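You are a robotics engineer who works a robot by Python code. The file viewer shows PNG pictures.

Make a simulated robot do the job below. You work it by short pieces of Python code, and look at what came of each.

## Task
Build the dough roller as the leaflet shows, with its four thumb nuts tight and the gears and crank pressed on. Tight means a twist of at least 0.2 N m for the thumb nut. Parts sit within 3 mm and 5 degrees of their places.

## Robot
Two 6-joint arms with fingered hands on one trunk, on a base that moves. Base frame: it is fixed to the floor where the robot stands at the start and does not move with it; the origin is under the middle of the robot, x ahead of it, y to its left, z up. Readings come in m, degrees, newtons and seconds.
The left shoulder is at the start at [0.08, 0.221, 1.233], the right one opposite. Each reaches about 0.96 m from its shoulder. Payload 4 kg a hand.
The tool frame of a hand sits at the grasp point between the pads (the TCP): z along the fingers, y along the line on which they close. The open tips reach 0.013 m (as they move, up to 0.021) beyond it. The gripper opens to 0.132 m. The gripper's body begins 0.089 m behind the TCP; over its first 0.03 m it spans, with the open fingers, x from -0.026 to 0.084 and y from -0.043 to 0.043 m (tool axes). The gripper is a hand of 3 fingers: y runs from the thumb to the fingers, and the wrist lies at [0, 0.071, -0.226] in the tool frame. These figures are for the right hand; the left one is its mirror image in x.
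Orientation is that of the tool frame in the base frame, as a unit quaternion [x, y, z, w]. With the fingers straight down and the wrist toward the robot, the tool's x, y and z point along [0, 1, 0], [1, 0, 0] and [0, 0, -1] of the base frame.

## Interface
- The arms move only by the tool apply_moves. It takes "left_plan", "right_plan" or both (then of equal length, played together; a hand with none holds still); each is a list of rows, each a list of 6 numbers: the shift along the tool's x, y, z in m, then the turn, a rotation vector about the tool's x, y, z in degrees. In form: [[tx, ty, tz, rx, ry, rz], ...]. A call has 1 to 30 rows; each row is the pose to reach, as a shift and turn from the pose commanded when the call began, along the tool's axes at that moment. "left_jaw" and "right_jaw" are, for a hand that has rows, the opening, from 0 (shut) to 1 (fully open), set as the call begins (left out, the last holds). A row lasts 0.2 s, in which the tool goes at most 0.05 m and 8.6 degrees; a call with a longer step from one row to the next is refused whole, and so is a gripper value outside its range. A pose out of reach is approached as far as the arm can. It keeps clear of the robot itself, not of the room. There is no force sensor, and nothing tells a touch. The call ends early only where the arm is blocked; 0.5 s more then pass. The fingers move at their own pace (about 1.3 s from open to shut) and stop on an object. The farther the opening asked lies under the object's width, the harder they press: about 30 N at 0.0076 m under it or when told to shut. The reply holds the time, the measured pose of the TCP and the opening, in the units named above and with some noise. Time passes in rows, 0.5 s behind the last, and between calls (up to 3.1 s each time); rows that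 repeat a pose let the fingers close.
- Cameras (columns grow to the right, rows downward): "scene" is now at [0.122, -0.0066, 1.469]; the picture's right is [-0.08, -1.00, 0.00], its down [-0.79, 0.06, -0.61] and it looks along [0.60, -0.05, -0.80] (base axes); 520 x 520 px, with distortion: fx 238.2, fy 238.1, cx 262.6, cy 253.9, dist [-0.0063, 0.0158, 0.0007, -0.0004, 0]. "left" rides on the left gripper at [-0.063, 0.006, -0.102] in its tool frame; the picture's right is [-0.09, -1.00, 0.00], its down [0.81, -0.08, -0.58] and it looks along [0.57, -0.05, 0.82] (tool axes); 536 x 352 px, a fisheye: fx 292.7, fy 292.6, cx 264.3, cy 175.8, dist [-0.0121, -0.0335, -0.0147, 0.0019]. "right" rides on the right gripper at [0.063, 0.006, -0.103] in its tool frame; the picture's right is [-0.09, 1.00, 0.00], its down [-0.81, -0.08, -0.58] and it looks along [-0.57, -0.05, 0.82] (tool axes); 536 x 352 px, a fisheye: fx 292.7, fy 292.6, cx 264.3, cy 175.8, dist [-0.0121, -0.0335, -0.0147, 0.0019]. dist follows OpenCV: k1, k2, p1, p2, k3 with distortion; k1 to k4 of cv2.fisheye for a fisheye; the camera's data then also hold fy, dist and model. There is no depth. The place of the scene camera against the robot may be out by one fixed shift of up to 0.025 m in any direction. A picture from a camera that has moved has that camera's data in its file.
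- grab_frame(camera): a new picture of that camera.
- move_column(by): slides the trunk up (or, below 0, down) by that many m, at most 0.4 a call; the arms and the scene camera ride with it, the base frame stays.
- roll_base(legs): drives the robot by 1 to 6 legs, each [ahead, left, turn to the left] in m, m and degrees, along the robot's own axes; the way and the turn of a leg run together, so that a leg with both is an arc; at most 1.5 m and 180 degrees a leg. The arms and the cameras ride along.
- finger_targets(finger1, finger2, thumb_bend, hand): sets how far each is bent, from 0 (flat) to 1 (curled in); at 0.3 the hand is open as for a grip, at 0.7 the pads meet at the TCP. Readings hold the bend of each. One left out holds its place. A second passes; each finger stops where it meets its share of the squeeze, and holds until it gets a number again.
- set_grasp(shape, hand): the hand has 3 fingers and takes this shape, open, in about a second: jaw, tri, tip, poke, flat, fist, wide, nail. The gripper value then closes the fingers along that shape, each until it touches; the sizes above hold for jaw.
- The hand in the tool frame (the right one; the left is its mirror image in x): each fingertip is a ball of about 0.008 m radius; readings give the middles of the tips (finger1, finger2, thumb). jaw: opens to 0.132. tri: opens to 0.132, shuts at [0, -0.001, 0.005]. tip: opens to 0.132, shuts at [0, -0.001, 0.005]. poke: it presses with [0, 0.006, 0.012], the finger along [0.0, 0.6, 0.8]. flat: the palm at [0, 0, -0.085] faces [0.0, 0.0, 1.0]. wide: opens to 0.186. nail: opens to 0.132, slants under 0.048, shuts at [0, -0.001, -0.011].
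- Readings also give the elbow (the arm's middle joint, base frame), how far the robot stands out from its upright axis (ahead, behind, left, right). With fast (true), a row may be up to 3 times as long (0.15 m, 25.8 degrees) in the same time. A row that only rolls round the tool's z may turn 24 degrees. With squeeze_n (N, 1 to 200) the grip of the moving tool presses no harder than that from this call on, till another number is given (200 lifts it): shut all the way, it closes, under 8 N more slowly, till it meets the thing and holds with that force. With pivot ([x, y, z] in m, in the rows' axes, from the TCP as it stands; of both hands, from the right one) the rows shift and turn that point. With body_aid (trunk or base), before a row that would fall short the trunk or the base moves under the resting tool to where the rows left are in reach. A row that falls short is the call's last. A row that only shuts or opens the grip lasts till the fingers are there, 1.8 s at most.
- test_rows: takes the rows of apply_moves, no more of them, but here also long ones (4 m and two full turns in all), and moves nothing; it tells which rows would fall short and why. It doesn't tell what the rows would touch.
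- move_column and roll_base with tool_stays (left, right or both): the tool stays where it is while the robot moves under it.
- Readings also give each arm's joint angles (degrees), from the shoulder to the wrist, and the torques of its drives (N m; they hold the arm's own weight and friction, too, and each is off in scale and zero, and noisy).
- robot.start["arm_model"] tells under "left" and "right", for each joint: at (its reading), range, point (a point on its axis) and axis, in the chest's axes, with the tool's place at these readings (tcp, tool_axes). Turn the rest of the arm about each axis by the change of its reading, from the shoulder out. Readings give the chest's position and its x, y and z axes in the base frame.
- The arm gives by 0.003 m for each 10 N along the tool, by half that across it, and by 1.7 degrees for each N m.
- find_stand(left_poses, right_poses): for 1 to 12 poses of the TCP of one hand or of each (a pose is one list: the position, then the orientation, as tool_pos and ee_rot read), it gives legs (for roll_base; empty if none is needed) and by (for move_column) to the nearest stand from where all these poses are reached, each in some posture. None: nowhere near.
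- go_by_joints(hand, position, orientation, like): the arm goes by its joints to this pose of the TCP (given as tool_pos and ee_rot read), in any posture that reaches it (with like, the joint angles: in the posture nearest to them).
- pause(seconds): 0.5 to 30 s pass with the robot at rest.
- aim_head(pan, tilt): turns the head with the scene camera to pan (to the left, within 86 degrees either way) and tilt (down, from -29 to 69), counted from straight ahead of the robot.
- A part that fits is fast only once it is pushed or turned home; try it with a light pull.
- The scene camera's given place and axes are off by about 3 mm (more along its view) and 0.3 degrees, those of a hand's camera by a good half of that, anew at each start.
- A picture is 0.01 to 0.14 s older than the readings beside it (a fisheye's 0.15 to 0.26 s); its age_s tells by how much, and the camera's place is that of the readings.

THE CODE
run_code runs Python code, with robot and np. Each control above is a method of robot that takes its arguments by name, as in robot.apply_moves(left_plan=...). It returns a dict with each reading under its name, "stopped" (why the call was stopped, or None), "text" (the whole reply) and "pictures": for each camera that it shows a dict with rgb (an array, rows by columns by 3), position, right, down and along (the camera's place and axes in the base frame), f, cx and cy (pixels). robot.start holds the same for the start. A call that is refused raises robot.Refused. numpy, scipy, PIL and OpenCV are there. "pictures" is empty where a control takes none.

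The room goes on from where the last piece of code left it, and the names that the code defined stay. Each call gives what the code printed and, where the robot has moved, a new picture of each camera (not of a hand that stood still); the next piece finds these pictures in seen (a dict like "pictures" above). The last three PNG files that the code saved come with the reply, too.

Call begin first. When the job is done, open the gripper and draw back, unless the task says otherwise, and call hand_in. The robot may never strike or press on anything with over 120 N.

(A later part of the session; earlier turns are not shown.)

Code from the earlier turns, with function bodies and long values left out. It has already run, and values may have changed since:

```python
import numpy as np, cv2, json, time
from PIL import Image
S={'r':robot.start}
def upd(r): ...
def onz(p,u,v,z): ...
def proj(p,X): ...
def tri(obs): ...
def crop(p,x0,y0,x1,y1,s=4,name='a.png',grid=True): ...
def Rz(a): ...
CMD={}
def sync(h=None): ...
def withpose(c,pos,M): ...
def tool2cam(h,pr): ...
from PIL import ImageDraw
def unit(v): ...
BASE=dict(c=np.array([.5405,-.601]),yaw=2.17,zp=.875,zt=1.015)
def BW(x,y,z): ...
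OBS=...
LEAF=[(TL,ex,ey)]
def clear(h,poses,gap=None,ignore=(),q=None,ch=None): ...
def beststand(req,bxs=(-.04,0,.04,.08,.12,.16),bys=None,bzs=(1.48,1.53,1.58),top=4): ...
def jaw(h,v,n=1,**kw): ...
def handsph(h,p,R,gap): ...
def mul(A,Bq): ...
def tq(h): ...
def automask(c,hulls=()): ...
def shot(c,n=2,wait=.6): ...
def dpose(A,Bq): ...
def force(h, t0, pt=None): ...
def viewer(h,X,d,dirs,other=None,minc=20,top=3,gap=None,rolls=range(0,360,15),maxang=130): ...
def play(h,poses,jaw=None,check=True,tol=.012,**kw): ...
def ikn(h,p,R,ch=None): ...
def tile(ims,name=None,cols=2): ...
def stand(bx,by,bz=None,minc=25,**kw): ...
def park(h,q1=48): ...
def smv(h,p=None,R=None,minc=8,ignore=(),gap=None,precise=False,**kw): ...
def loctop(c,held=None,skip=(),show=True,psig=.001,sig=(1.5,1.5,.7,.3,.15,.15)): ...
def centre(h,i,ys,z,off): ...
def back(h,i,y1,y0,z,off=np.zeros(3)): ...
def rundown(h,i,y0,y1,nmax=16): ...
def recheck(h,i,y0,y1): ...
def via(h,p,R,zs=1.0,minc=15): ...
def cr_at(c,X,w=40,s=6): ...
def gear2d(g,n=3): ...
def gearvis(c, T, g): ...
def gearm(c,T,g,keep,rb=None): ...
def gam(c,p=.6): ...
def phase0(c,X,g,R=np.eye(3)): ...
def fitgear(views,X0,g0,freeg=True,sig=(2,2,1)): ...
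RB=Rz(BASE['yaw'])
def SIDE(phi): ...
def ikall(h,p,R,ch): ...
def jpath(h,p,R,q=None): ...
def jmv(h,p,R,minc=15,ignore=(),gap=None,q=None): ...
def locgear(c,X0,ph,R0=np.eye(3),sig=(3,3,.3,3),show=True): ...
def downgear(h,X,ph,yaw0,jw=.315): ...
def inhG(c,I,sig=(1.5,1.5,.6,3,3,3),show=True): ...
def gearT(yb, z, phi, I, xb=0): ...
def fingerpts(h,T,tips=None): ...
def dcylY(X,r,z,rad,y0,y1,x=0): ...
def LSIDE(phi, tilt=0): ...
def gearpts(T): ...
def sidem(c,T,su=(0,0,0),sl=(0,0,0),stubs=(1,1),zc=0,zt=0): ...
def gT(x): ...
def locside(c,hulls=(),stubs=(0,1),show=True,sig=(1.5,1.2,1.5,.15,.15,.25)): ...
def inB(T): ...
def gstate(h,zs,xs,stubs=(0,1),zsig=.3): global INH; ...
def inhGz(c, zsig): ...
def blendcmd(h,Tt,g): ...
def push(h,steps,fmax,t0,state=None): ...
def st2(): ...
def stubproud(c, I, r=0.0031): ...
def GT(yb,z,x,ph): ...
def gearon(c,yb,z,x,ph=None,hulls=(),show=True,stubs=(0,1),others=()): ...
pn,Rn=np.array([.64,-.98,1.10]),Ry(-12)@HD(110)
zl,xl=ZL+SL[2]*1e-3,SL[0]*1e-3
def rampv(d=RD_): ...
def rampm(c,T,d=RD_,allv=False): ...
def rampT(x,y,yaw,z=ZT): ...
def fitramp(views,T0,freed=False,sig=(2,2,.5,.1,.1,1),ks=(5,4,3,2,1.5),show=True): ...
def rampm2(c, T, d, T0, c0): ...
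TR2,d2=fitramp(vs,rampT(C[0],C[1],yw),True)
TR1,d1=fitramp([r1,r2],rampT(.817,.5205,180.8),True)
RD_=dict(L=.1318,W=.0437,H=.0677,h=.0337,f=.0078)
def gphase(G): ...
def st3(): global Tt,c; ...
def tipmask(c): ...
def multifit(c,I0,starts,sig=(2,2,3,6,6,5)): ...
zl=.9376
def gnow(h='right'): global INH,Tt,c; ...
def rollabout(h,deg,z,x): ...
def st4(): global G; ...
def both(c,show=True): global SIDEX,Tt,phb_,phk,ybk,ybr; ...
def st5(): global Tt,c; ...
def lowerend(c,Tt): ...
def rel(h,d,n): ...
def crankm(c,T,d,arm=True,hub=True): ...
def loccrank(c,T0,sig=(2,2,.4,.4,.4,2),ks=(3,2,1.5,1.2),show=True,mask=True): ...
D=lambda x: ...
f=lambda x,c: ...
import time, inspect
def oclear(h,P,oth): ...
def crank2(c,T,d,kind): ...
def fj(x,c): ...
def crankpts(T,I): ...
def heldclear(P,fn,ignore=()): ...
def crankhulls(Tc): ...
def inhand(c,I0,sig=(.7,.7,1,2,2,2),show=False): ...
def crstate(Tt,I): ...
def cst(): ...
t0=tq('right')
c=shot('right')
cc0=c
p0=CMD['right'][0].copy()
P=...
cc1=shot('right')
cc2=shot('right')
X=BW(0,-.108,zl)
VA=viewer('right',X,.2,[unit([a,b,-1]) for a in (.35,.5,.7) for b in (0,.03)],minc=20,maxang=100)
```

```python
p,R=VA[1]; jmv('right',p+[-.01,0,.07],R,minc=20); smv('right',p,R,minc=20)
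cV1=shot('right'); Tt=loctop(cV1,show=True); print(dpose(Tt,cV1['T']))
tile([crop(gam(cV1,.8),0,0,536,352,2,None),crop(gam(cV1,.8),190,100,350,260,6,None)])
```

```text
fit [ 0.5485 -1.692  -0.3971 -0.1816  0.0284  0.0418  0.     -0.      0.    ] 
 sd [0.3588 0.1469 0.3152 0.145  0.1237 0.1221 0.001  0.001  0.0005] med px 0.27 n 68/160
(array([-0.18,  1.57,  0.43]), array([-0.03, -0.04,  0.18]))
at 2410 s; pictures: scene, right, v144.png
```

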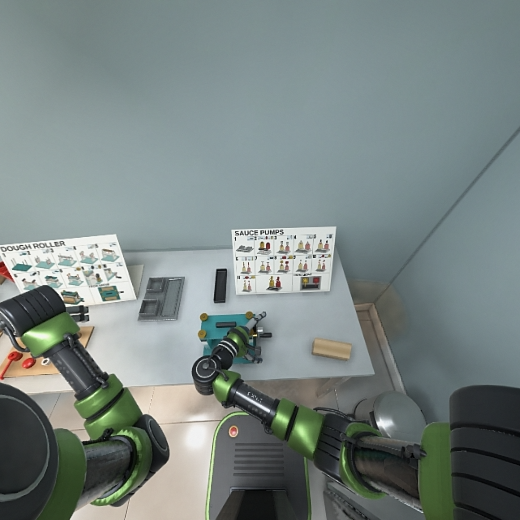

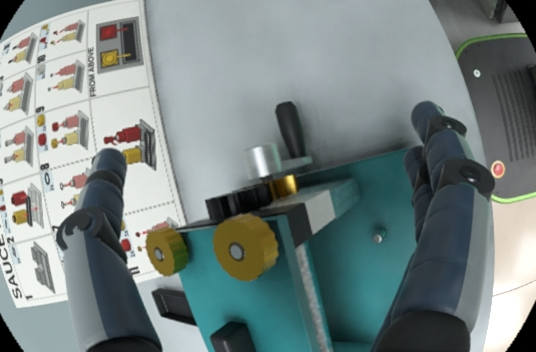

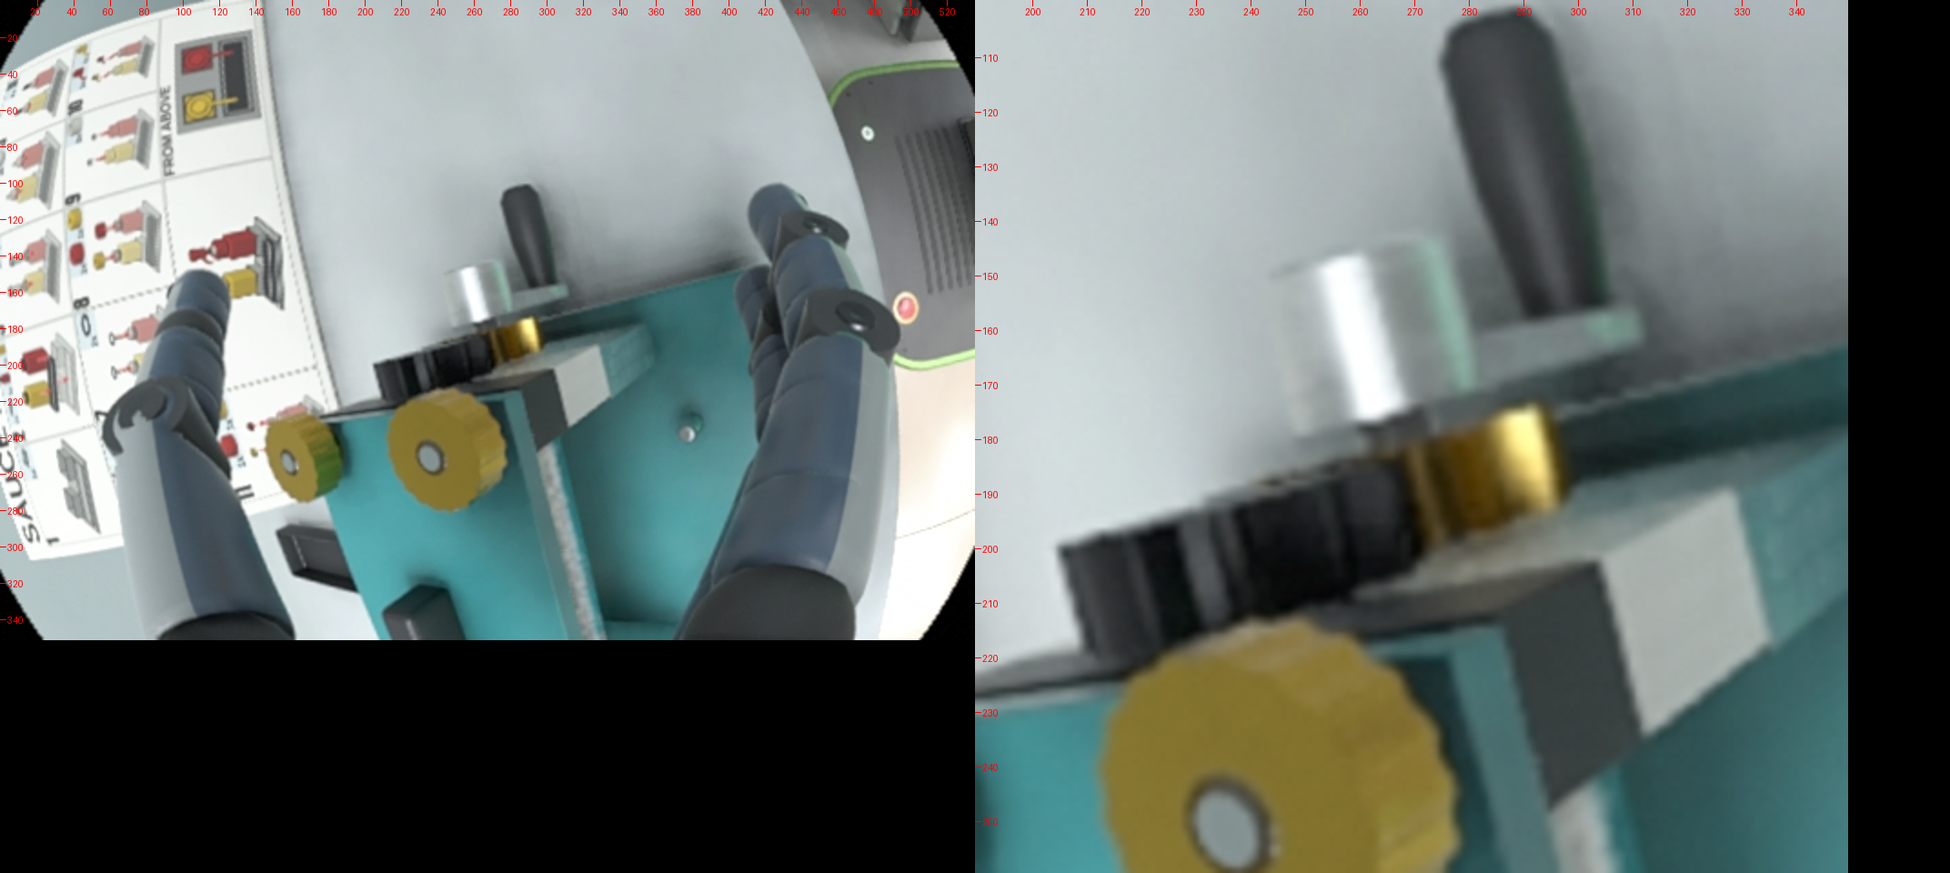

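```python
print(LEAF)
smv('right',CMD['right'][0]+[-.01,0,.07],minc=20); jmv('right',pn,Rn,minc=20)
cl=shot('left')
# point on the leaflet under the pixel of the top view
def onleaf(c,uv,i):
    O,a,b=LEAF[i]; n=unit(np.cross(a,b)); P0=onz(c,np.array([uv],float),0.0); d=unit(np.ravel(P0)-c['position']); return c['position']+d*((O-c['position'])@n)/(d@n),n
for i in (0,1): print(onleaf(cl,(262,106),i))
```

```text
[(array([0.8226, 0.2808, 1.117 ]), array([ 0.0474, -0.4197,  0.0031]), array([-0.1561, -0.0193, -0.253 ])), (array([ 0.9061, -0.5906,  1.117 ]), array([ 0.0152, -0.426 ,  0.    ]), array([-0.1569, -0.0056, -0.255 ]))]
Traceback (most recent call last):
  File "code262", line 7, in <module>
    for i in (0,1): print(onleaf(cl,(262,106),i))
                          ~~~~~~^^^^^^^^^^^^^^^^
  File "code262", line 6, in onleaf
    O,a,b=LEAF[i]; n=unit(np.cross(a,b)); P0=onz(c,np.array([uv],float),0.0); d=unit(np.ravel(P0)-c['position']); return c['position']+d*((O-c['position'])@n)/(d@n),n
                                             ~~~^^^^^^^^^^^^^^^^^^^^^^^^^^^^
TypeError: onz() missing 1 required positional argument: 'z'
at 2414 s; pictures: scene, right
```

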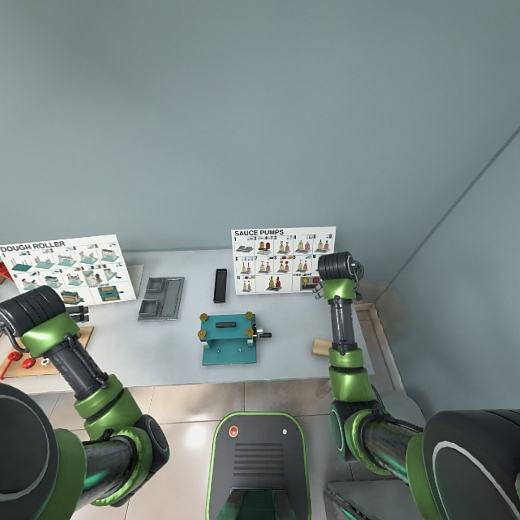

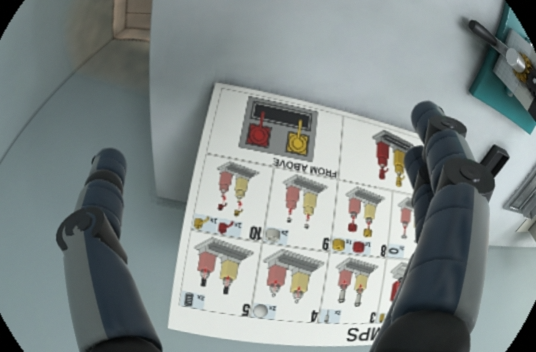

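```python
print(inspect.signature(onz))
def onleaf(c,uv,i):
    O,a,b=LEAF[i]; n=unit(np.cross(a,b)); P0=onz(c,uv[0],uv[1],0.0); d=unit(np.ravel(P0)[:3]-c['position']); return c['position']+d*((O-c['position'])@n)/(d@n),n
X,n=onleaf(cl,(262,106),0); print(X,n)
nn=n if n[0]>0 else -n
VL=viewer('left',X,.17,[nn,unit(nn+[0,0,-.3]),unit(nn+[0,.2,-.2]),unit(nn+[0,-.2,-.2])],minc=25,maxang=100)
```

```text
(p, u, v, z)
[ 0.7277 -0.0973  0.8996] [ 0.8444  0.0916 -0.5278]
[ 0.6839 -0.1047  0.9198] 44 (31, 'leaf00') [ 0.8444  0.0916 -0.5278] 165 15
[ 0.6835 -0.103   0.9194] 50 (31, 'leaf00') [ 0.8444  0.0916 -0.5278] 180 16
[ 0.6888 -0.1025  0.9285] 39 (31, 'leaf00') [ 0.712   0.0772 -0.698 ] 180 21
at 2414 s; pictures: none, as the robot has not moved
```

```python
p,R=VL[1]; pm=p+[-.07,0,.12]; smv('left',pm,R,minc=25); smv('left',p,R,minc=25)
cL=shot('left',4)
O,a,b=LEAF[0]; ua=unit(a); ub=unit(b-ua*(b@ua))
def rect(c,X0,w,h,s=10):
    u,v=np.meshgrid(np.arange(-w/2,w/2,1/s)*1e-3,np.arange(-h/2,h/2,1/s)*1e-3); P=X0+u[...,None]*ua+v[...,None]*ub
    q=proj(c,P.reshape(-1,3)).reshape(*u.shape,2).astype(np.float32); return Image.fromarray(cv2.remap(c['rgb'],q[...,0],q[...,1],cv2.INTER_CUBIC))
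tile([rect(cL,X,130,110,14)],cols=1)
smv('left',pm,R,minc=20)
```

```text
at 2420 s; pictures: scene, left, v145.png
```

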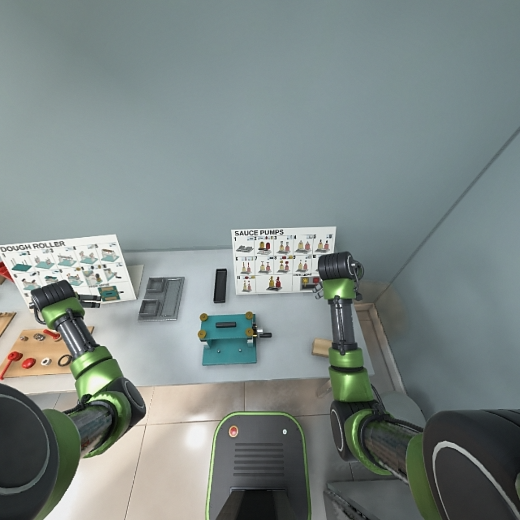

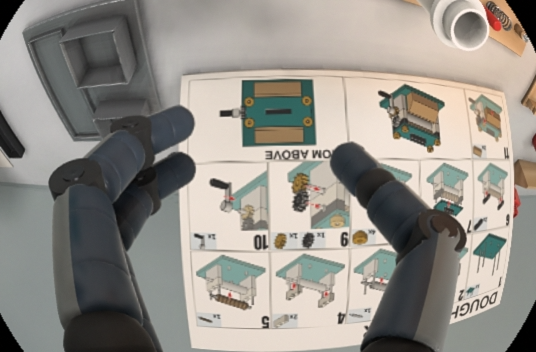

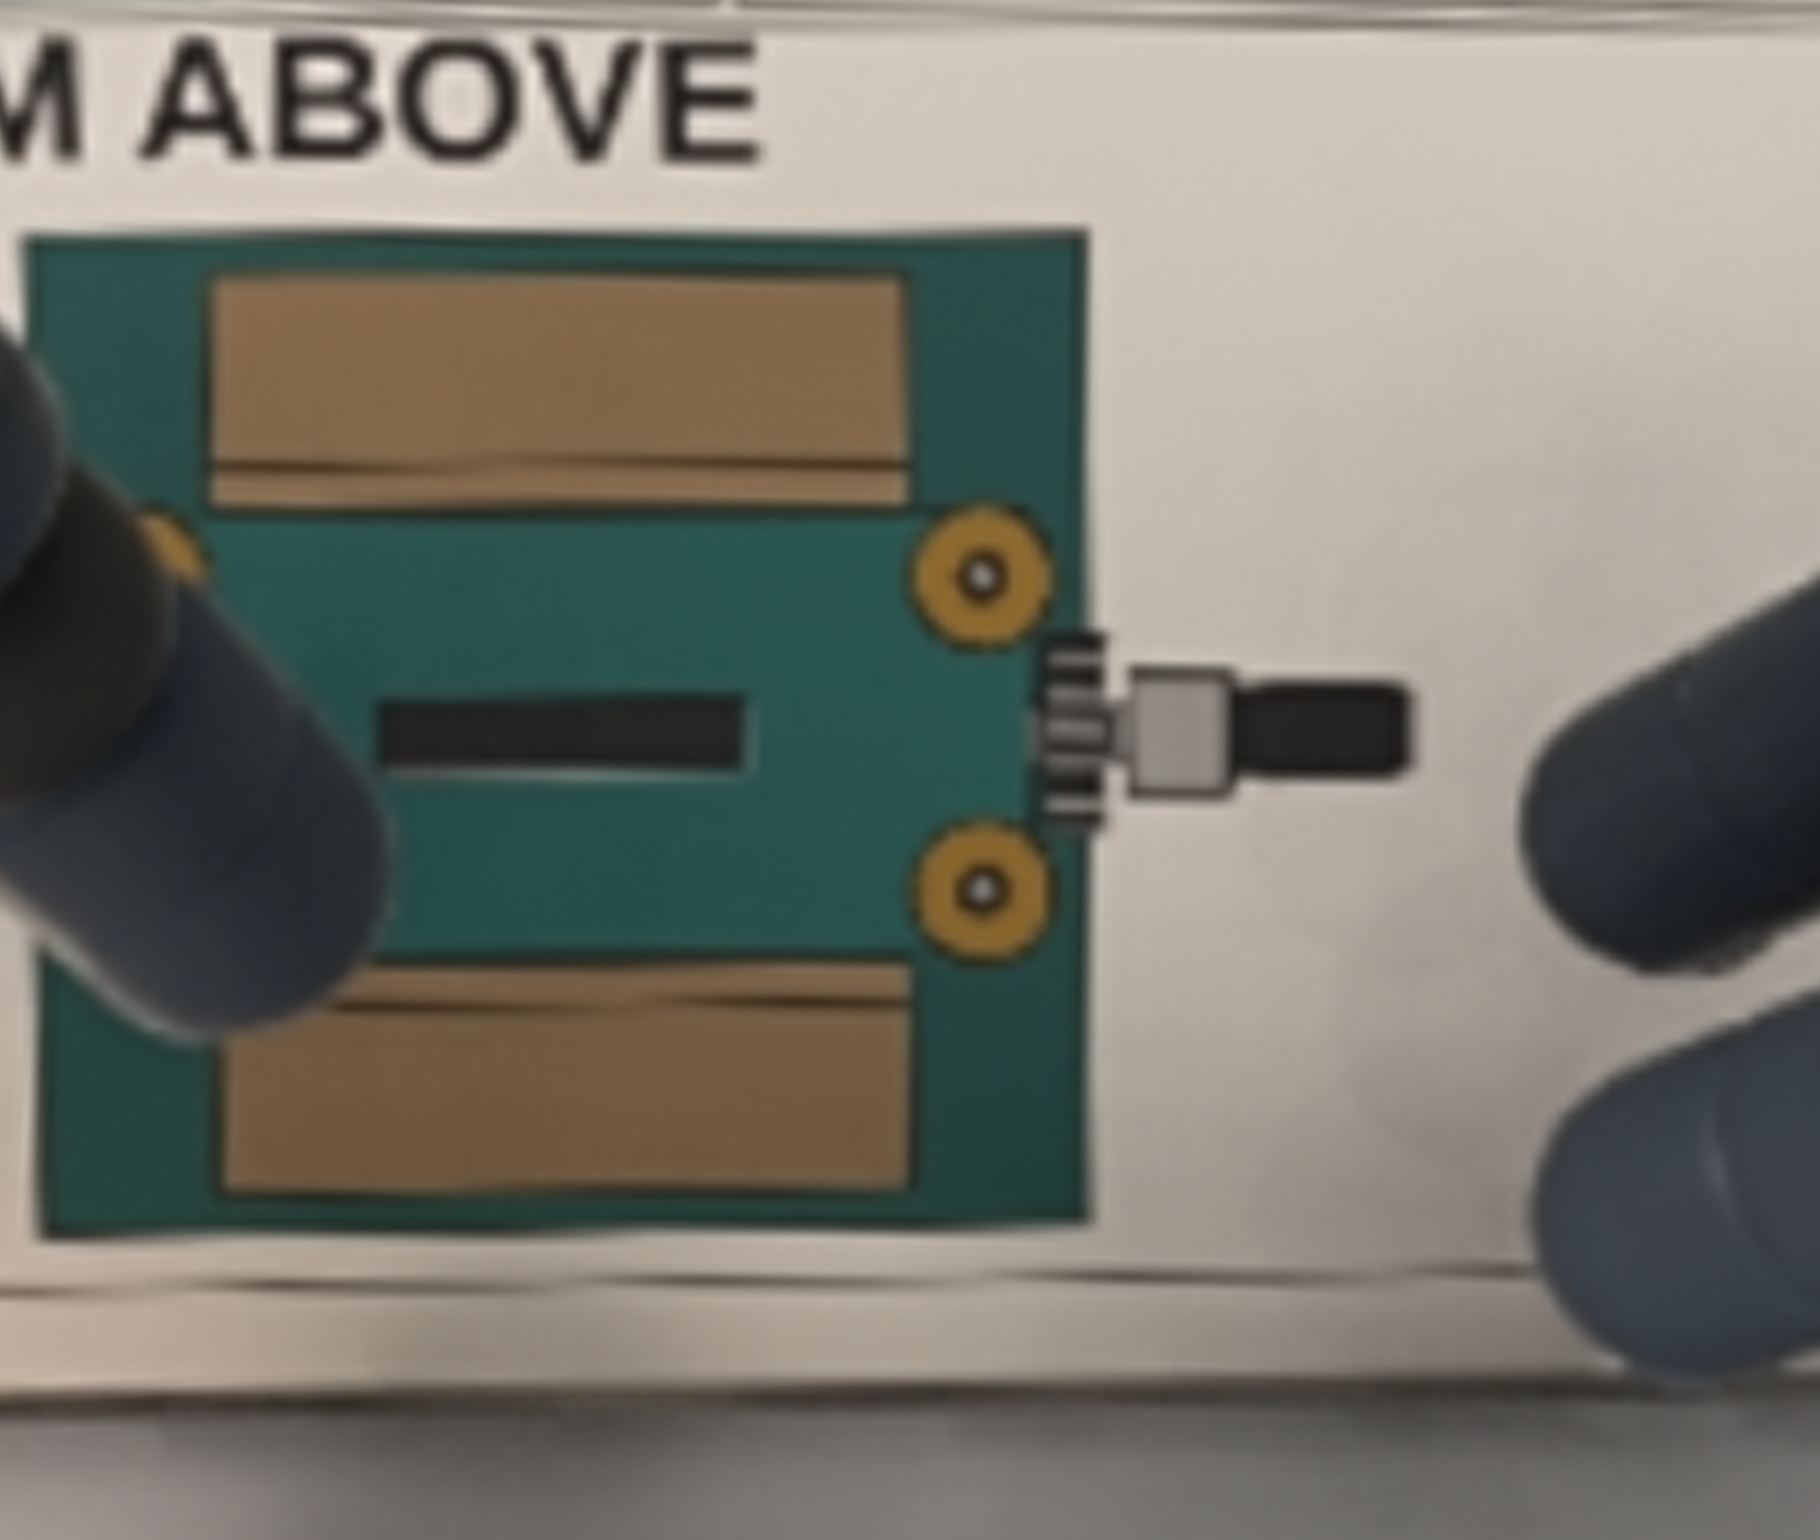

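```python
p,R=park('left',40); jmv('left',p,R,minc=25)
def fixv(c,Tt): 
    T=tool2cam(c['cam'],Tt); return withpose(c,*T)
Tcr=(BW(xl,-.1283,zl),RB@np.array([[0,1,0],[0,0,-1],[-1,0,0.]]).T.T)
Rc=np.stack([RB@[0,0,-1],np.cross(RB@[0,-1,0],RB@[0,0,-1]),RB@[0,-1,0]],1); Tcr=(BW(xl,-.1283,zl),Rc)
PV=[]
for v in (cc0,cc1,cc2):
    Tt=locside(v,crankhulls(Tcr),(0,0),show=False); PV.append(fixv(v,Tt))
PV.append(fixv(cV1,loctop(cV1,show=False)))
X=tri([(PV[0],165,86),(PV[3],377,238)]) if False else None
for v,uv in ((PV[0],(165,86)),(PV[0],(190,59)),(PV[3],(377,238))):
    print([np.round(inB((np.array(onz(v,*uv,z)),None))*1e3,1) for z in (.888,.890,.892)])
```

```text
[array([-53.1, -34.1, 888. ]), array([-53. , -38.1, 890. ]), array([-52.9, -42.1, 892. ])]
[array([-52.9,  43.5, 888. ]), array([-52.8,  37.9, 890. ]), array([-52.7,  32.3, 892. ])]
[array([-50.1, -38.4, 888. ]), array([-50.7, -39. , 890. ]), array([-51.2, -39.7, 892. ])]
at 2422 s; pictures: scene, left
```

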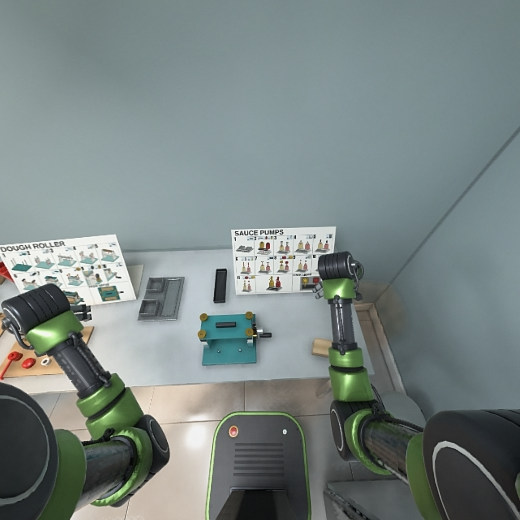

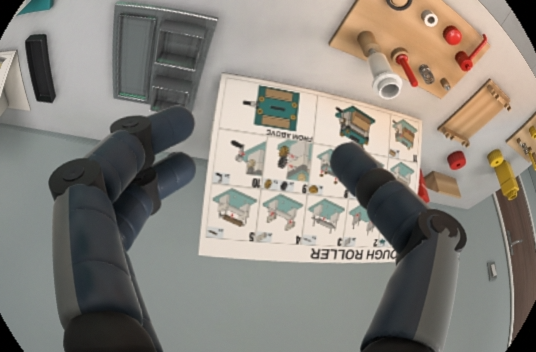

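```python
for g in (.128,.15,.186):
    X,r=handsph('right',np.zeros(3),np.eye(3),g); print(g); print(np.round(np.c_[X,r][:21]*1e3).astype(int).tolist())
print(np.round(np.c_[X,r][21:]*1e3).astype(int).tolist())
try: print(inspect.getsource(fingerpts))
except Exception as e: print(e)
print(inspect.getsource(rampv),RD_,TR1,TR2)
r=upd(robot.set_grasp(shape='wide',hand='right')); print(r['right_fingertips'],r['right_finger_gap']); print(r['text'][:1500])
```

```text
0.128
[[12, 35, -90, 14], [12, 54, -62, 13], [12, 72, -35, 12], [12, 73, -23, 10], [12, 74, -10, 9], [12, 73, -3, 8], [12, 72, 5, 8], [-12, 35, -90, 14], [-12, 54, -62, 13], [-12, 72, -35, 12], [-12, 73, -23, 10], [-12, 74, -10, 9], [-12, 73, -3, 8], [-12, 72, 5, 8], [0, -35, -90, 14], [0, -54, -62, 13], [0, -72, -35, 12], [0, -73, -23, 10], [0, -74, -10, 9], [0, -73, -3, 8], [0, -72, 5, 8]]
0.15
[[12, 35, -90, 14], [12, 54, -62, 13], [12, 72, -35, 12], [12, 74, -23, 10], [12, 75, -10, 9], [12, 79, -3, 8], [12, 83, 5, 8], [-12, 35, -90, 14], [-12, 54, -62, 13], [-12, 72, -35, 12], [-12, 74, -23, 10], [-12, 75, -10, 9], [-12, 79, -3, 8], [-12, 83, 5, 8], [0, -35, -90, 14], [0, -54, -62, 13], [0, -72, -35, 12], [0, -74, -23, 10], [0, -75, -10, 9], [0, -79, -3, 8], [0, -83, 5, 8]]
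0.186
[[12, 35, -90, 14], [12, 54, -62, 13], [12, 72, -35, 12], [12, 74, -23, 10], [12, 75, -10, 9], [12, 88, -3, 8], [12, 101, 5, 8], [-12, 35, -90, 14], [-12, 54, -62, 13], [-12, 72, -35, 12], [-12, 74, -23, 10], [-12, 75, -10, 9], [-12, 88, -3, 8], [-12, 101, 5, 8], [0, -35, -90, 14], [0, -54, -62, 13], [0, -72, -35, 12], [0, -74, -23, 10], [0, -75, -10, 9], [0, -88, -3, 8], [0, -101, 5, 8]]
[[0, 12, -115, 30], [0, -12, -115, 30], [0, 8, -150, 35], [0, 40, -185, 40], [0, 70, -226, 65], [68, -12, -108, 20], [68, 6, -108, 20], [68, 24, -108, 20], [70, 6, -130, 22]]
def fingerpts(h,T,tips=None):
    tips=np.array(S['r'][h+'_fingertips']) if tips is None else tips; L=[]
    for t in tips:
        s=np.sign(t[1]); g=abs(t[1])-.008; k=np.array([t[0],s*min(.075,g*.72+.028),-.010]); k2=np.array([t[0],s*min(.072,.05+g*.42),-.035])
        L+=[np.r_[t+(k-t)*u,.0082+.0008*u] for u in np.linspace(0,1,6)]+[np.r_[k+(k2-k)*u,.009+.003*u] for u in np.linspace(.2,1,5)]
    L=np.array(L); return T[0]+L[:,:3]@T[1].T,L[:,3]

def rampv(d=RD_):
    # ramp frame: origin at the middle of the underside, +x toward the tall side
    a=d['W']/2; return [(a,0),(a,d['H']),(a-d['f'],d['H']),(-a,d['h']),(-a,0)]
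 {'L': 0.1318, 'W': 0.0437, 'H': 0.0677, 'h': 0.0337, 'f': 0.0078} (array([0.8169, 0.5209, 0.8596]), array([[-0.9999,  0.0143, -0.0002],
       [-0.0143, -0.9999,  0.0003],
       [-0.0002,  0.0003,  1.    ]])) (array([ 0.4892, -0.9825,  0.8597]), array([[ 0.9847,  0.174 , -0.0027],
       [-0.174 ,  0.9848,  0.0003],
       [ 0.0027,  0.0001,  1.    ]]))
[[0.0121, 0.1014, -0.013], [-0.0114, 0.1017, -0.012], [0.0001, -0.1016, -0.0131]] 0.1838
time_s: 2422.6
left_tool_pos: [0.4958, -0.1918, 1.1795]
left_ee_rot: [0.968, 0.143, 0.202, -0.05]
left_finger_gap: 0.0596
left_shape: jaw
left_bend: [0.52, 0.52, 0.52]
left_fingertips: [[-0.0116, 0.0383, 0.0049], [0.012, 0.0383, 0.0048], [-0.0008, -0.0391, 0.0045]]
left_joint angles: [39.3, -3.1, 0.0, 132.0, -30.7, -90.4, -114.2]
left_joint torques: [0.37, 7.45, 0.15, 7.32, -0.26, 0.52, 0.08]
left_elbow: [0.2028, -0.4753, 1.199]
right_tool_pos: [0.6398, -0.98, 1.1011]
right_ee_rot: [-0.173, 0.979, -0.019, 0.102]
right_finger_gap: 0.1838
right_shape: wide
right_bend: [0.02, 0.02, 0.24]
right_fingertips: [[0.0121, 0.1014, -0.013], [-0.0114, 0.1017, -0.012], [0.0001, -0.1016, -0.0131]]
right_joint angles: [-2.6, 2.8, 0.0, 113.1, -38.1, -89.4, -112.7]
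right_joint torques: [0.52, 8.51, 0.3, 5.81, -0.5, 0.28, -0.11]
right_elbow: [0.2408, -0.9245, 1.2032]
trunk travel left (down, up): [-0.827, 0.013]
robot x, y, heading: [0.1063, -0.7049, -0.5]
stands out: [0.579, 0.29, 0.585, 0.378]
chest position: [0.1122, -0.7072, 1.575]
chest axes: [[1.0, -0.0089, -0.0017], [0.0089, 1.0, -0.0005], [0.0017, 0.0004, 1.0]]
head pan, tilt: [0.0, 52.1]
at 2423 s; pictures: scene, right
```

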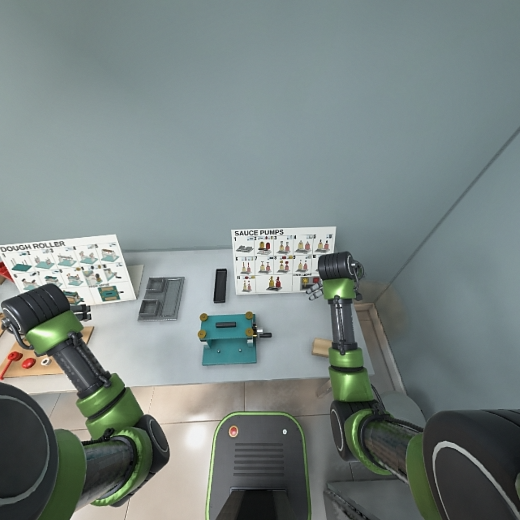

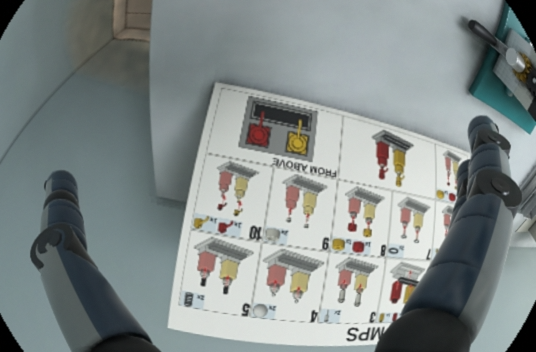

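```python
def rectx(c,x,s=5,yr=(-.12,.12),zr=(-.1,.025),draw=None):
    u,v=np.meshgrid(np.arange(yr[0],yr[1],1e-3/s),np.arange(zr[0],zr[1],1e-3/s)); P=np.stack([np.full(u.shape,x),u,v],-1).reshape(-1,3)@c['T'][1].T+c['T'][0]
    q=proj(c,P).reshape(*u.shape,2).astype(np.float32); I=Image.fromarray(cv2.remap(gam(c,.7)['rgb'],q[...,0],q[...,1],cv2.INTER_CUBIC)); D=ImageDraw.Draw(I)
    for y in np.arange(-.12,.121,.01):
        D.line([((y-yr[0])*1e3*s,0),((y-yr[0])*1e3*s,8)],fill=(255,0,0)); D.text(((y-yr[0])*1e3*s,8),'%d'%round(y*1e3),fill=(255,0,0))
    for z in np.arange(-.1,.021,.01):
        D.line([(0,(z-zr[0])*1e3*s),(8,(z-zr[0])*1e3*s)],fill=(255,0,0)); D.text((10,(z-zr[0])*1e3*s),'%d'%round(z*1e3),fill=(255,0,0))
    for y in (-.066,.066): D.line([((y-yr[0])*1e3*s,0),((y-yr[0])*1e3*s,I.height)],fill=(0,255,0))
    return I
ims=[]
for v in (.85,.70):
    jaw('right',v); c=shot('right'); print(S['r']['right_fingertips'],S['r']['right_finger_gap'],S['r']['right_bend']); ims.append(rectx(c,0,7))
tile(ims,cols=1)
```

```text
[[0.0117, 0.0871, -0.0034], [-0.0116, 0.0871, -0.0037], [0.0, -0.0877, -0.0036]] 0.1587 [0.18, 0.18, 0.31]
[[0.0129, 0.0737, 0.0051], [-0.0121, 0.0735, 0.0053], [0.0, -0.0736, 0.0042]] 0.129 [0.31, 0.31, 0.31]
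at 2426 s; pictures: scene, right, v146.png
```

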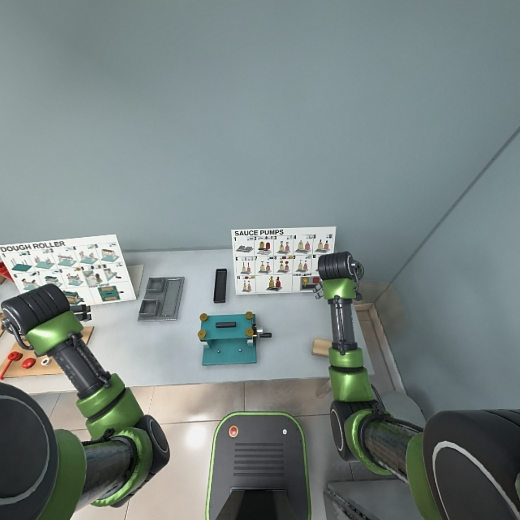

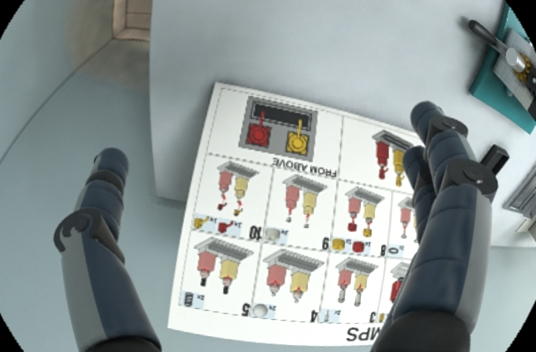

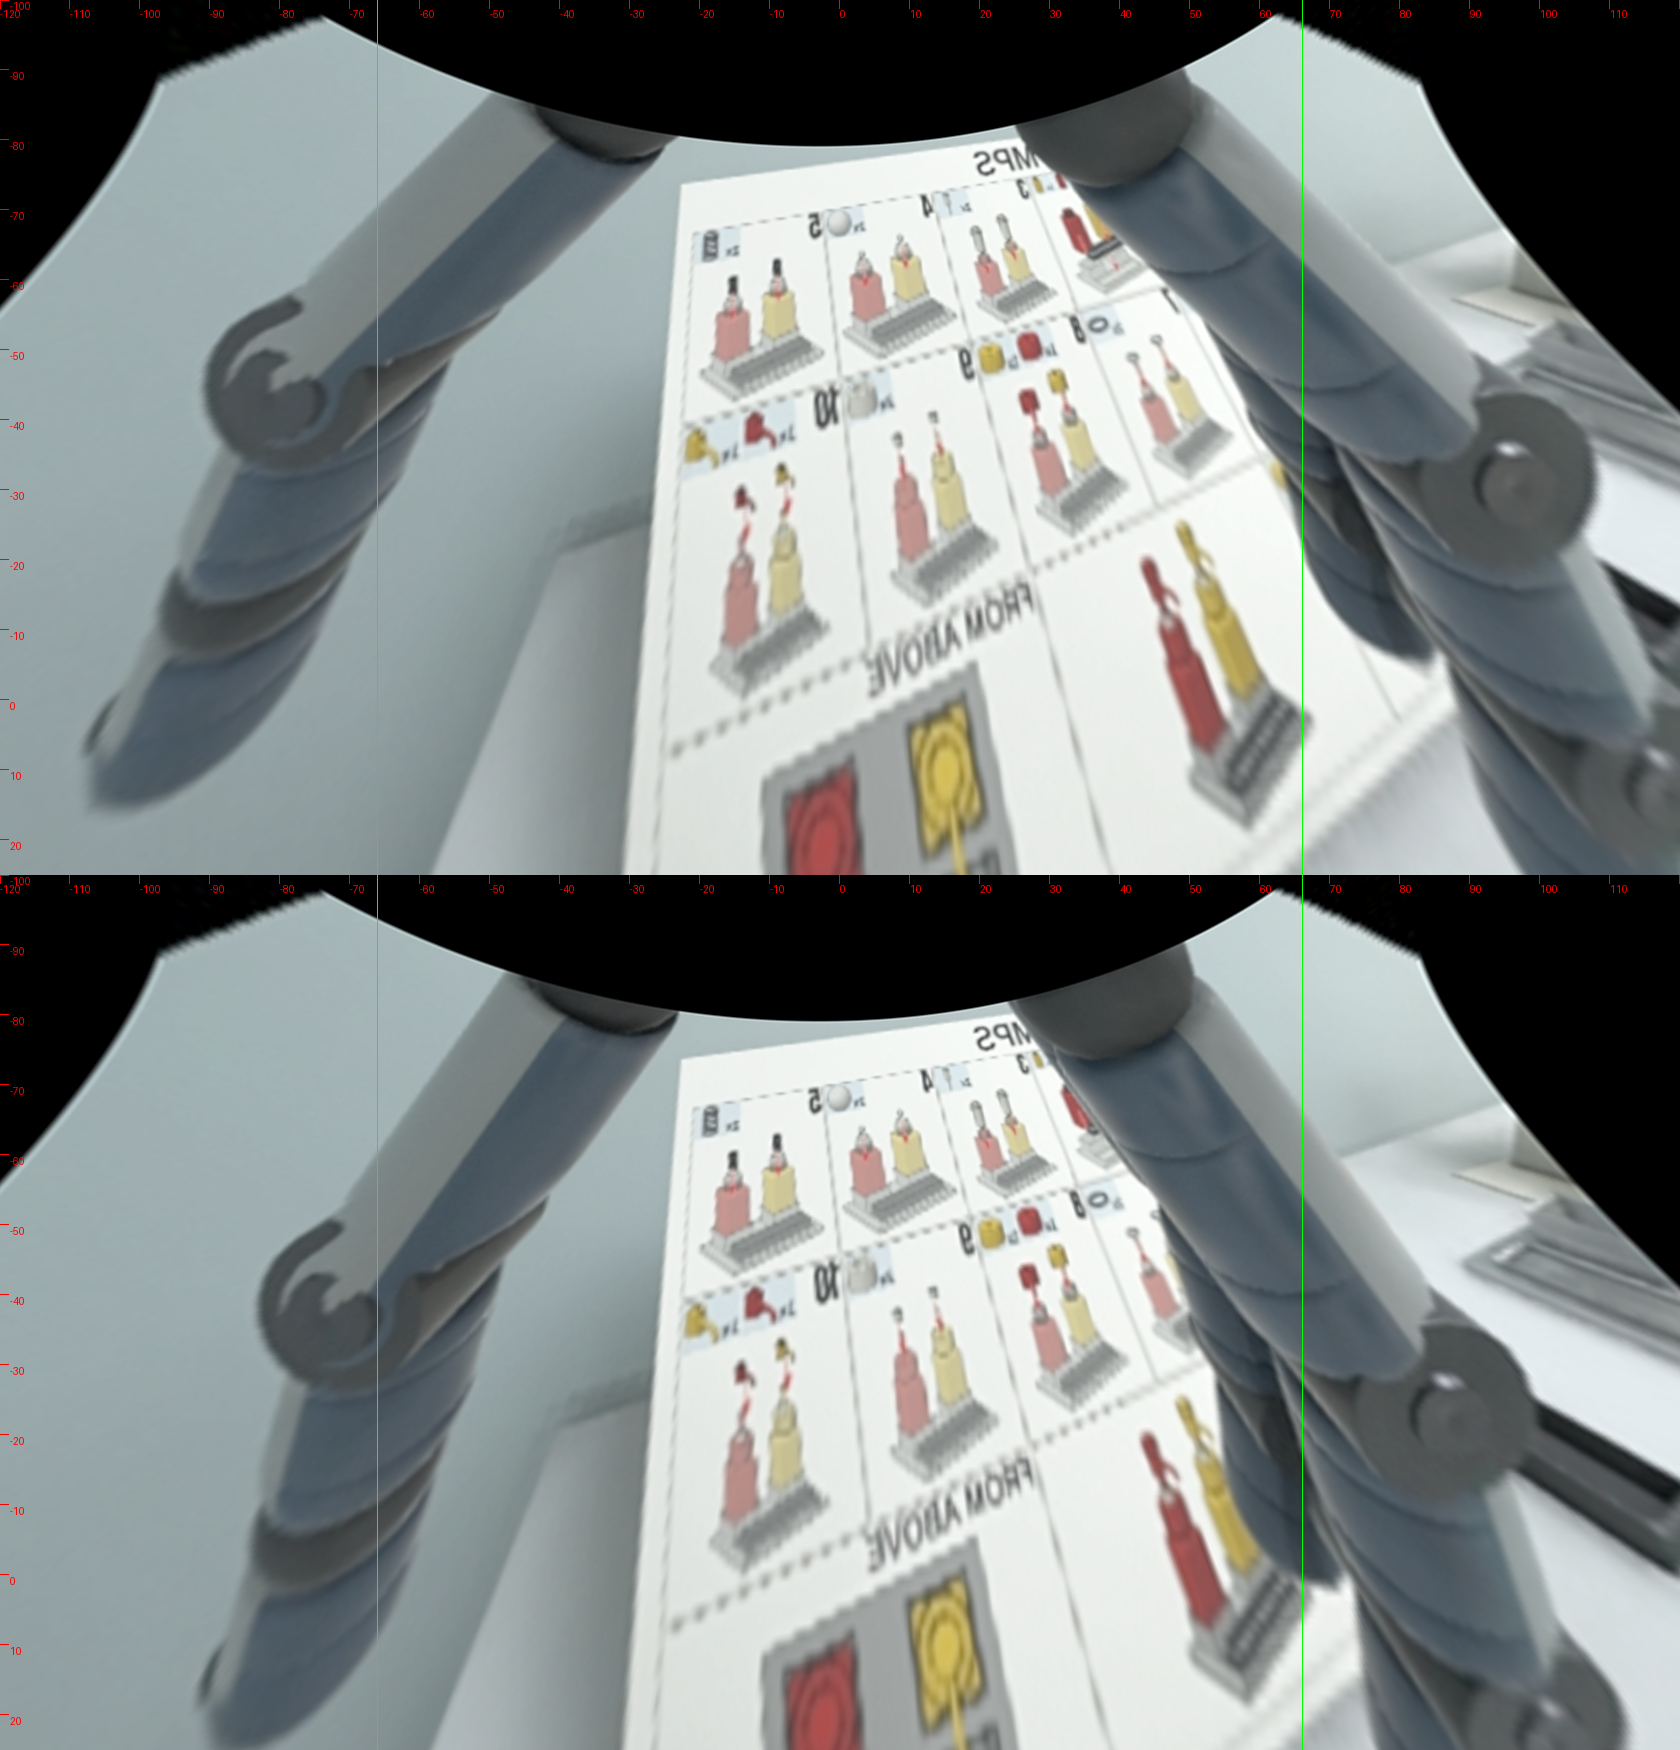

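```python
print([j['range'] for j in robot.start['arm_model']['right']['joints']] if 'joints' in robot.start['arm_model']['right'] else robot.start['arm_model']['right'].keys())
def rgrip(lean,flip,depth=.012,s=0):
    # tool pose in the ramp's frame; lean outward (toward the low side); flip=0: tool y = ramp y
    a=np.radians(lean); z=np.array([np.sin(a),0,-np.cos(a)]); y=np.array([0,1.,0])*(1 if not flip else -1); R=np.stack([np.cross(y,z),y,z],1)
    V=rampv(); A,B=np.array([V[2][0],0,V[2][1]]),np.array([V[3][0],0,V[3][1]]); M=(A+B)/2+s*unit(A-B)
    return M+z*(depth-.002),R
TFRONT=(BW(-.0655,0,.878),RB); TBACK=(BW(.0655,0,.878),RB@Rz(180))
def bestfor(h,T,heads=(0,),bxs=np.arange(-.1,.26,.05),bys=np.arange(-.72,.1,.06),bzs=(1.40,1.49,1.575)):
    out=[]
    for hd in heads:
        for bx in bxs:
            for by in bys:
                for bz in bzs:
                    q,m=ikn(h,*T,ch=(np.array([bx,by,bz]),Rz(hd)))
                    if q is not None: out.append((round(m),round(bx,2),round(by,2),bz,hd,np.round(q).astype(int).tolist()))
    out.sort(key=lambda x:-x[0]); return out[:2]
t=time.time()
for nm,T in (('front',TFRONT),('back',TBACK)):
    for h in ('right','left'):
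        for flip in (0,1):
            for lean in ((43,) if nm=='front' else (43,30,20)):
                print(nm,h,flip,lean,bestfor(h,mul(T,rgrip(lean,flip)))[:1])
print(time.time()-t)
```

```text
dict_keys(['at', 'range', 'point', 'axis', 'slides', 'tcp', 'tool_axes'])
front right 0 43 [(63, np.float64(-0.1), np.float64(-0.06), 1.49, 0, [37, 8, 0, 82, -17, -36, -104])]
front right 1 43 [(65, np.float64(-0.1), np.float64(-0.72), 1.49, 0, [-37, 9, 0, 81, 23, -37, 97])]
front left 0 43 [(64, np.float64(-0.1), np.float64(-0.48), 1.49, 0, [-39, 10, 0, 80, 14, -35, 108])]
front left 1 43 [(41, np.float64(-0.1), np.float64(-0.72), 1.575, 0, [-27, 5, 0, 71, -58, -74, -28])]
back right 0 43 [(31, np.float64(0.25), np.float64(-0.72), 1.575, 0, [-33, 31, 0, 33, 56, -82, 119])]
back right 0 30 [(37, np.float64(0.2), np.float64(-0.72), 1.575, 0, [-32, 28, 0, 43, 50, -78, 117])]
back right 0 20 [(41, np.float64(0.15), np.float64(-0.72), 1.575, 0, [-31, 30, 0, 43, 46, -73, 112])]
back right 1 43 [(34, np.float64(0.25), np.float64(0.06), 1.49, 0, [40, 32, 0, 46, -57, -81, -137])]
back right 1 30 [(42, np.float64(0.25), np.float64(0.0), 1.575, 0, [38, 21, 0, 54, -51, -73, -127])]
back right 1 20 [(46, np.float64(0.2), np.float64(0.0), 1.575, 0, [37, 23, 0, 54, -45, -69, -123])]
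back left 0 43 [(1, np.float64(0.2), np.float64(-0.72), 1.575, 0, [-19, 29, 0, 35, -27, -114, -85])]
back left 0 30 [(11, np.float64(0.05), np.float64(-0.72), 1.49, 0, [-16, 51, 0, 15, -31, -104, -81])]
back left 0 20 [(14, np.float64(0.1), np.float64(-0.66), 1.575, 0, [-24, 37, 0, 30, -28, -101, -68])]
back left 1 43 [(36, np.float64(0.25), np.float64(-0.36), 1.49, 0, [-42, 36, 0, 39, 58, -78, 136])]
back left 1 30 [(44, np.float64(0.25), np.float64(-0.42), 1.575, 0, [-40, 24, 0, 49, 51, -71, 127])]
back left 1 20 [(48, np.float64(0.2), np.float64(-0.42), 1.575, 0, [-39, 26, 0, 50, 46, -66, 123])]
18.53114342689514
at 2426 s; pictures: none, as the robot has not moved
```

```python
G=rgrip(43,0); print(G)
Tp=mul(TR2,G); Tf=mul(TFRONT,G)
up=lambda T,dz,dx=0:(T[0]+[dx,0,dz],T[1])
b=beststand([('right',[Tp,up(Tp,.12),Tf,up(Tf,.05,-.03)])],bxs=(-.16,-.12,-.08,-.04,0,.04),bys=(-.72,-.66,-.6,-.54),bzs=(1.42,1.49,1.575),top=8)
ch=(np.array(b[1:4]),np.eye(3))
for T in (Tp,Tf): print(ikn('right',*T,ch=ch),clear('right',[T],.14,ignore=('ramp2','ramp2b'),ch=ch,q=ikn('right',*T,ch=ch)[0]))
print({k:OBS[k] for k in ('plate','stackL','stackR','top','roller','roller2','nut1','rack')})
```

```text
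(array([0.0028, 0.    , 0.0429]), array([[-0.7314,  0.    ,  0.682 ],
       [ 0.    ,  1.    ,  0.    ],
       [-0.682 ,  0.    , -0.7314]]))
(37, -0.16, -0.54, 1.575, [49, 60, 45, 37])
(34, -0.12, -0.54, 1.575, [59, 58, 42, 34])
(33, -0.16, -0.6, 1.575, [53, 54, 41, 33])
(31, -0.08, -0.54, 1.575, [55, 46, 38, 31])
(29, -0.16, -0.54, 1.49, [64, 50, 36, 29])
(29, -0.12, -0.6, 1.575, [63, 53, 38, 29])
(27, -0.04, -0.54, 1.575, [43, 35, 35, 27])
(26, -0.12, -0.66, 1.575, [59, 47, 36, 26])
(array([ 16.1662,  17.2864,   0.    ,  50.9533, -62.6604, -41.0351, -39.9708]), np.float64(48.95333755069811)) [(23, 'table'), (134, 'chandle'), (167, 'stub')]
(array([-28.8985,  17.18  ,   0.    ,  54.585 , -59.4226, -69.9214, -25.7879]), np.float64(45.07861708978993)) [(-1, 'nut2'), (0, 'stackL'), (0, 'top')]
{'plate': ((0.5405, -0.601), 2.2, (0.095, 0.1), 0.876), 'stackL': ((np.float64(0.5374708327192179), np.float64(-0.5210573696605807)), 2.2, (0.042, 0.009), 0.992), 'stackR': ((np.float64(0.543529167280782), np.float64(-0.6809426303394193)), 2.2, (0.042, 0.009), 0.992), 'top': ((0.5405, -0.601), 2.2, (0.042, 0.089), 1.0), 'roller': ((np.float64(0.5405), np.float64(-0.601)), 2.2, (0.016, 0.092), 0.954), 'roller2': ((np.float64(0.5405), np.float64(-0.601)), 2.2, (0.016, 0.092), 0.988), 'nut1': ((np.float64(0.5735076536580642), np.float64(-0.679806692609126)), 0, (0.0135, 0.0135), 1.0165), 'rack': ((0.645, 0.36), 2, (0.012, 0.058), 0.895)}
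at 2426 s; pictures: none, as the robot has not moved
```

```python
G=rgrip(43,0,.0105,-.004); Tp=mul(TR2,G); Tf=mul(TFRONT,G)
jaw('right',1.0)
# my sphere model of the hand, widened for the wide shape
_handsph0=handsph
def handsph(h,p,R,gap):
    X,r=_handsph0(h,p,R,min(gap,.128))
    if gap>.1:
        X=X.copy(); g=gap/2+.008; w=np.clip((g-.0736)/.028,0,1); zt=.0045-.0175*w**1.1
        for f,(x,s) in enumerate(((.012,1),(-.012,1),(0,-1))):
            b=np.array([x,s*.03,-.092]); k=np.array([x,s*(.0575+.012*w+min(0,g-.0736)*.4),-.0494-.008*w]); t=np.array([x,s*g,zt])
            for i,pt in enumerate([b,(b+k)/2,k,k+(t-k)*.25,k+(t-k)*.5,k+(t-k)*.75,t]): X[f*7+i]=p+R@pt
        r=r.copy(); r[:21]=np.tile([.014,.012,.012,.0105,.01,.009,.0085],3)
    return X,r
stand(-.04,-.54,1.575)
back=lambda T,d:(T[0]-T[1][:,2]*d,T[1])
T=back(Tp,.09); q,m=ikn('right',*T); P,_=jpath('right',*T,q); print(q,m,clear('right',P))
jmv('right',*T,minc=25,q=q)
c1=shot('right'); automask(c1); T1,_=fitramp([c1],TR2,sig=(3,3,1,.3,.3,1.5)); print(dpose(T1,TR2)); tile([crop(c1,0,0,536,352,2,None),fitramp.ims[0]],cols=1)
```

```text
ride [(212, 'pumpR'), (92, 'nut3')]
base [-0.0367, -0.542, -0.4] [-0.0366, -0.5423, 1.5745] [1.0, -0.0058, -0.0024] [0.58, 0.29, 0.583, 0.381]
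[ 23.8869 -15.6381   0.      99.9104 -45.2945 -44.0795 -65.9041] 16.72371768739822 [(79, 'nut3'), (80, 'ramp2'), (82, 'ramp2b')]
fit [ 0.5232 -0.8003 -1.2046  0.0581  0.0747  0.0954  0.     -0.     -0.      0.     -0.    ] 
 sd [0.2333 0.1135 0.1205 0.1889 0.1991 0.3265 0.001  0.001  0.001  0.001  0.001 ] med px 0.17 n 126/126
(array([ 0.52, -0.8 , -1.2 ]), array([0.06, 0.07, 0.1 ]))
at 2432 s; pictures: scene, right, left, v147.png
```

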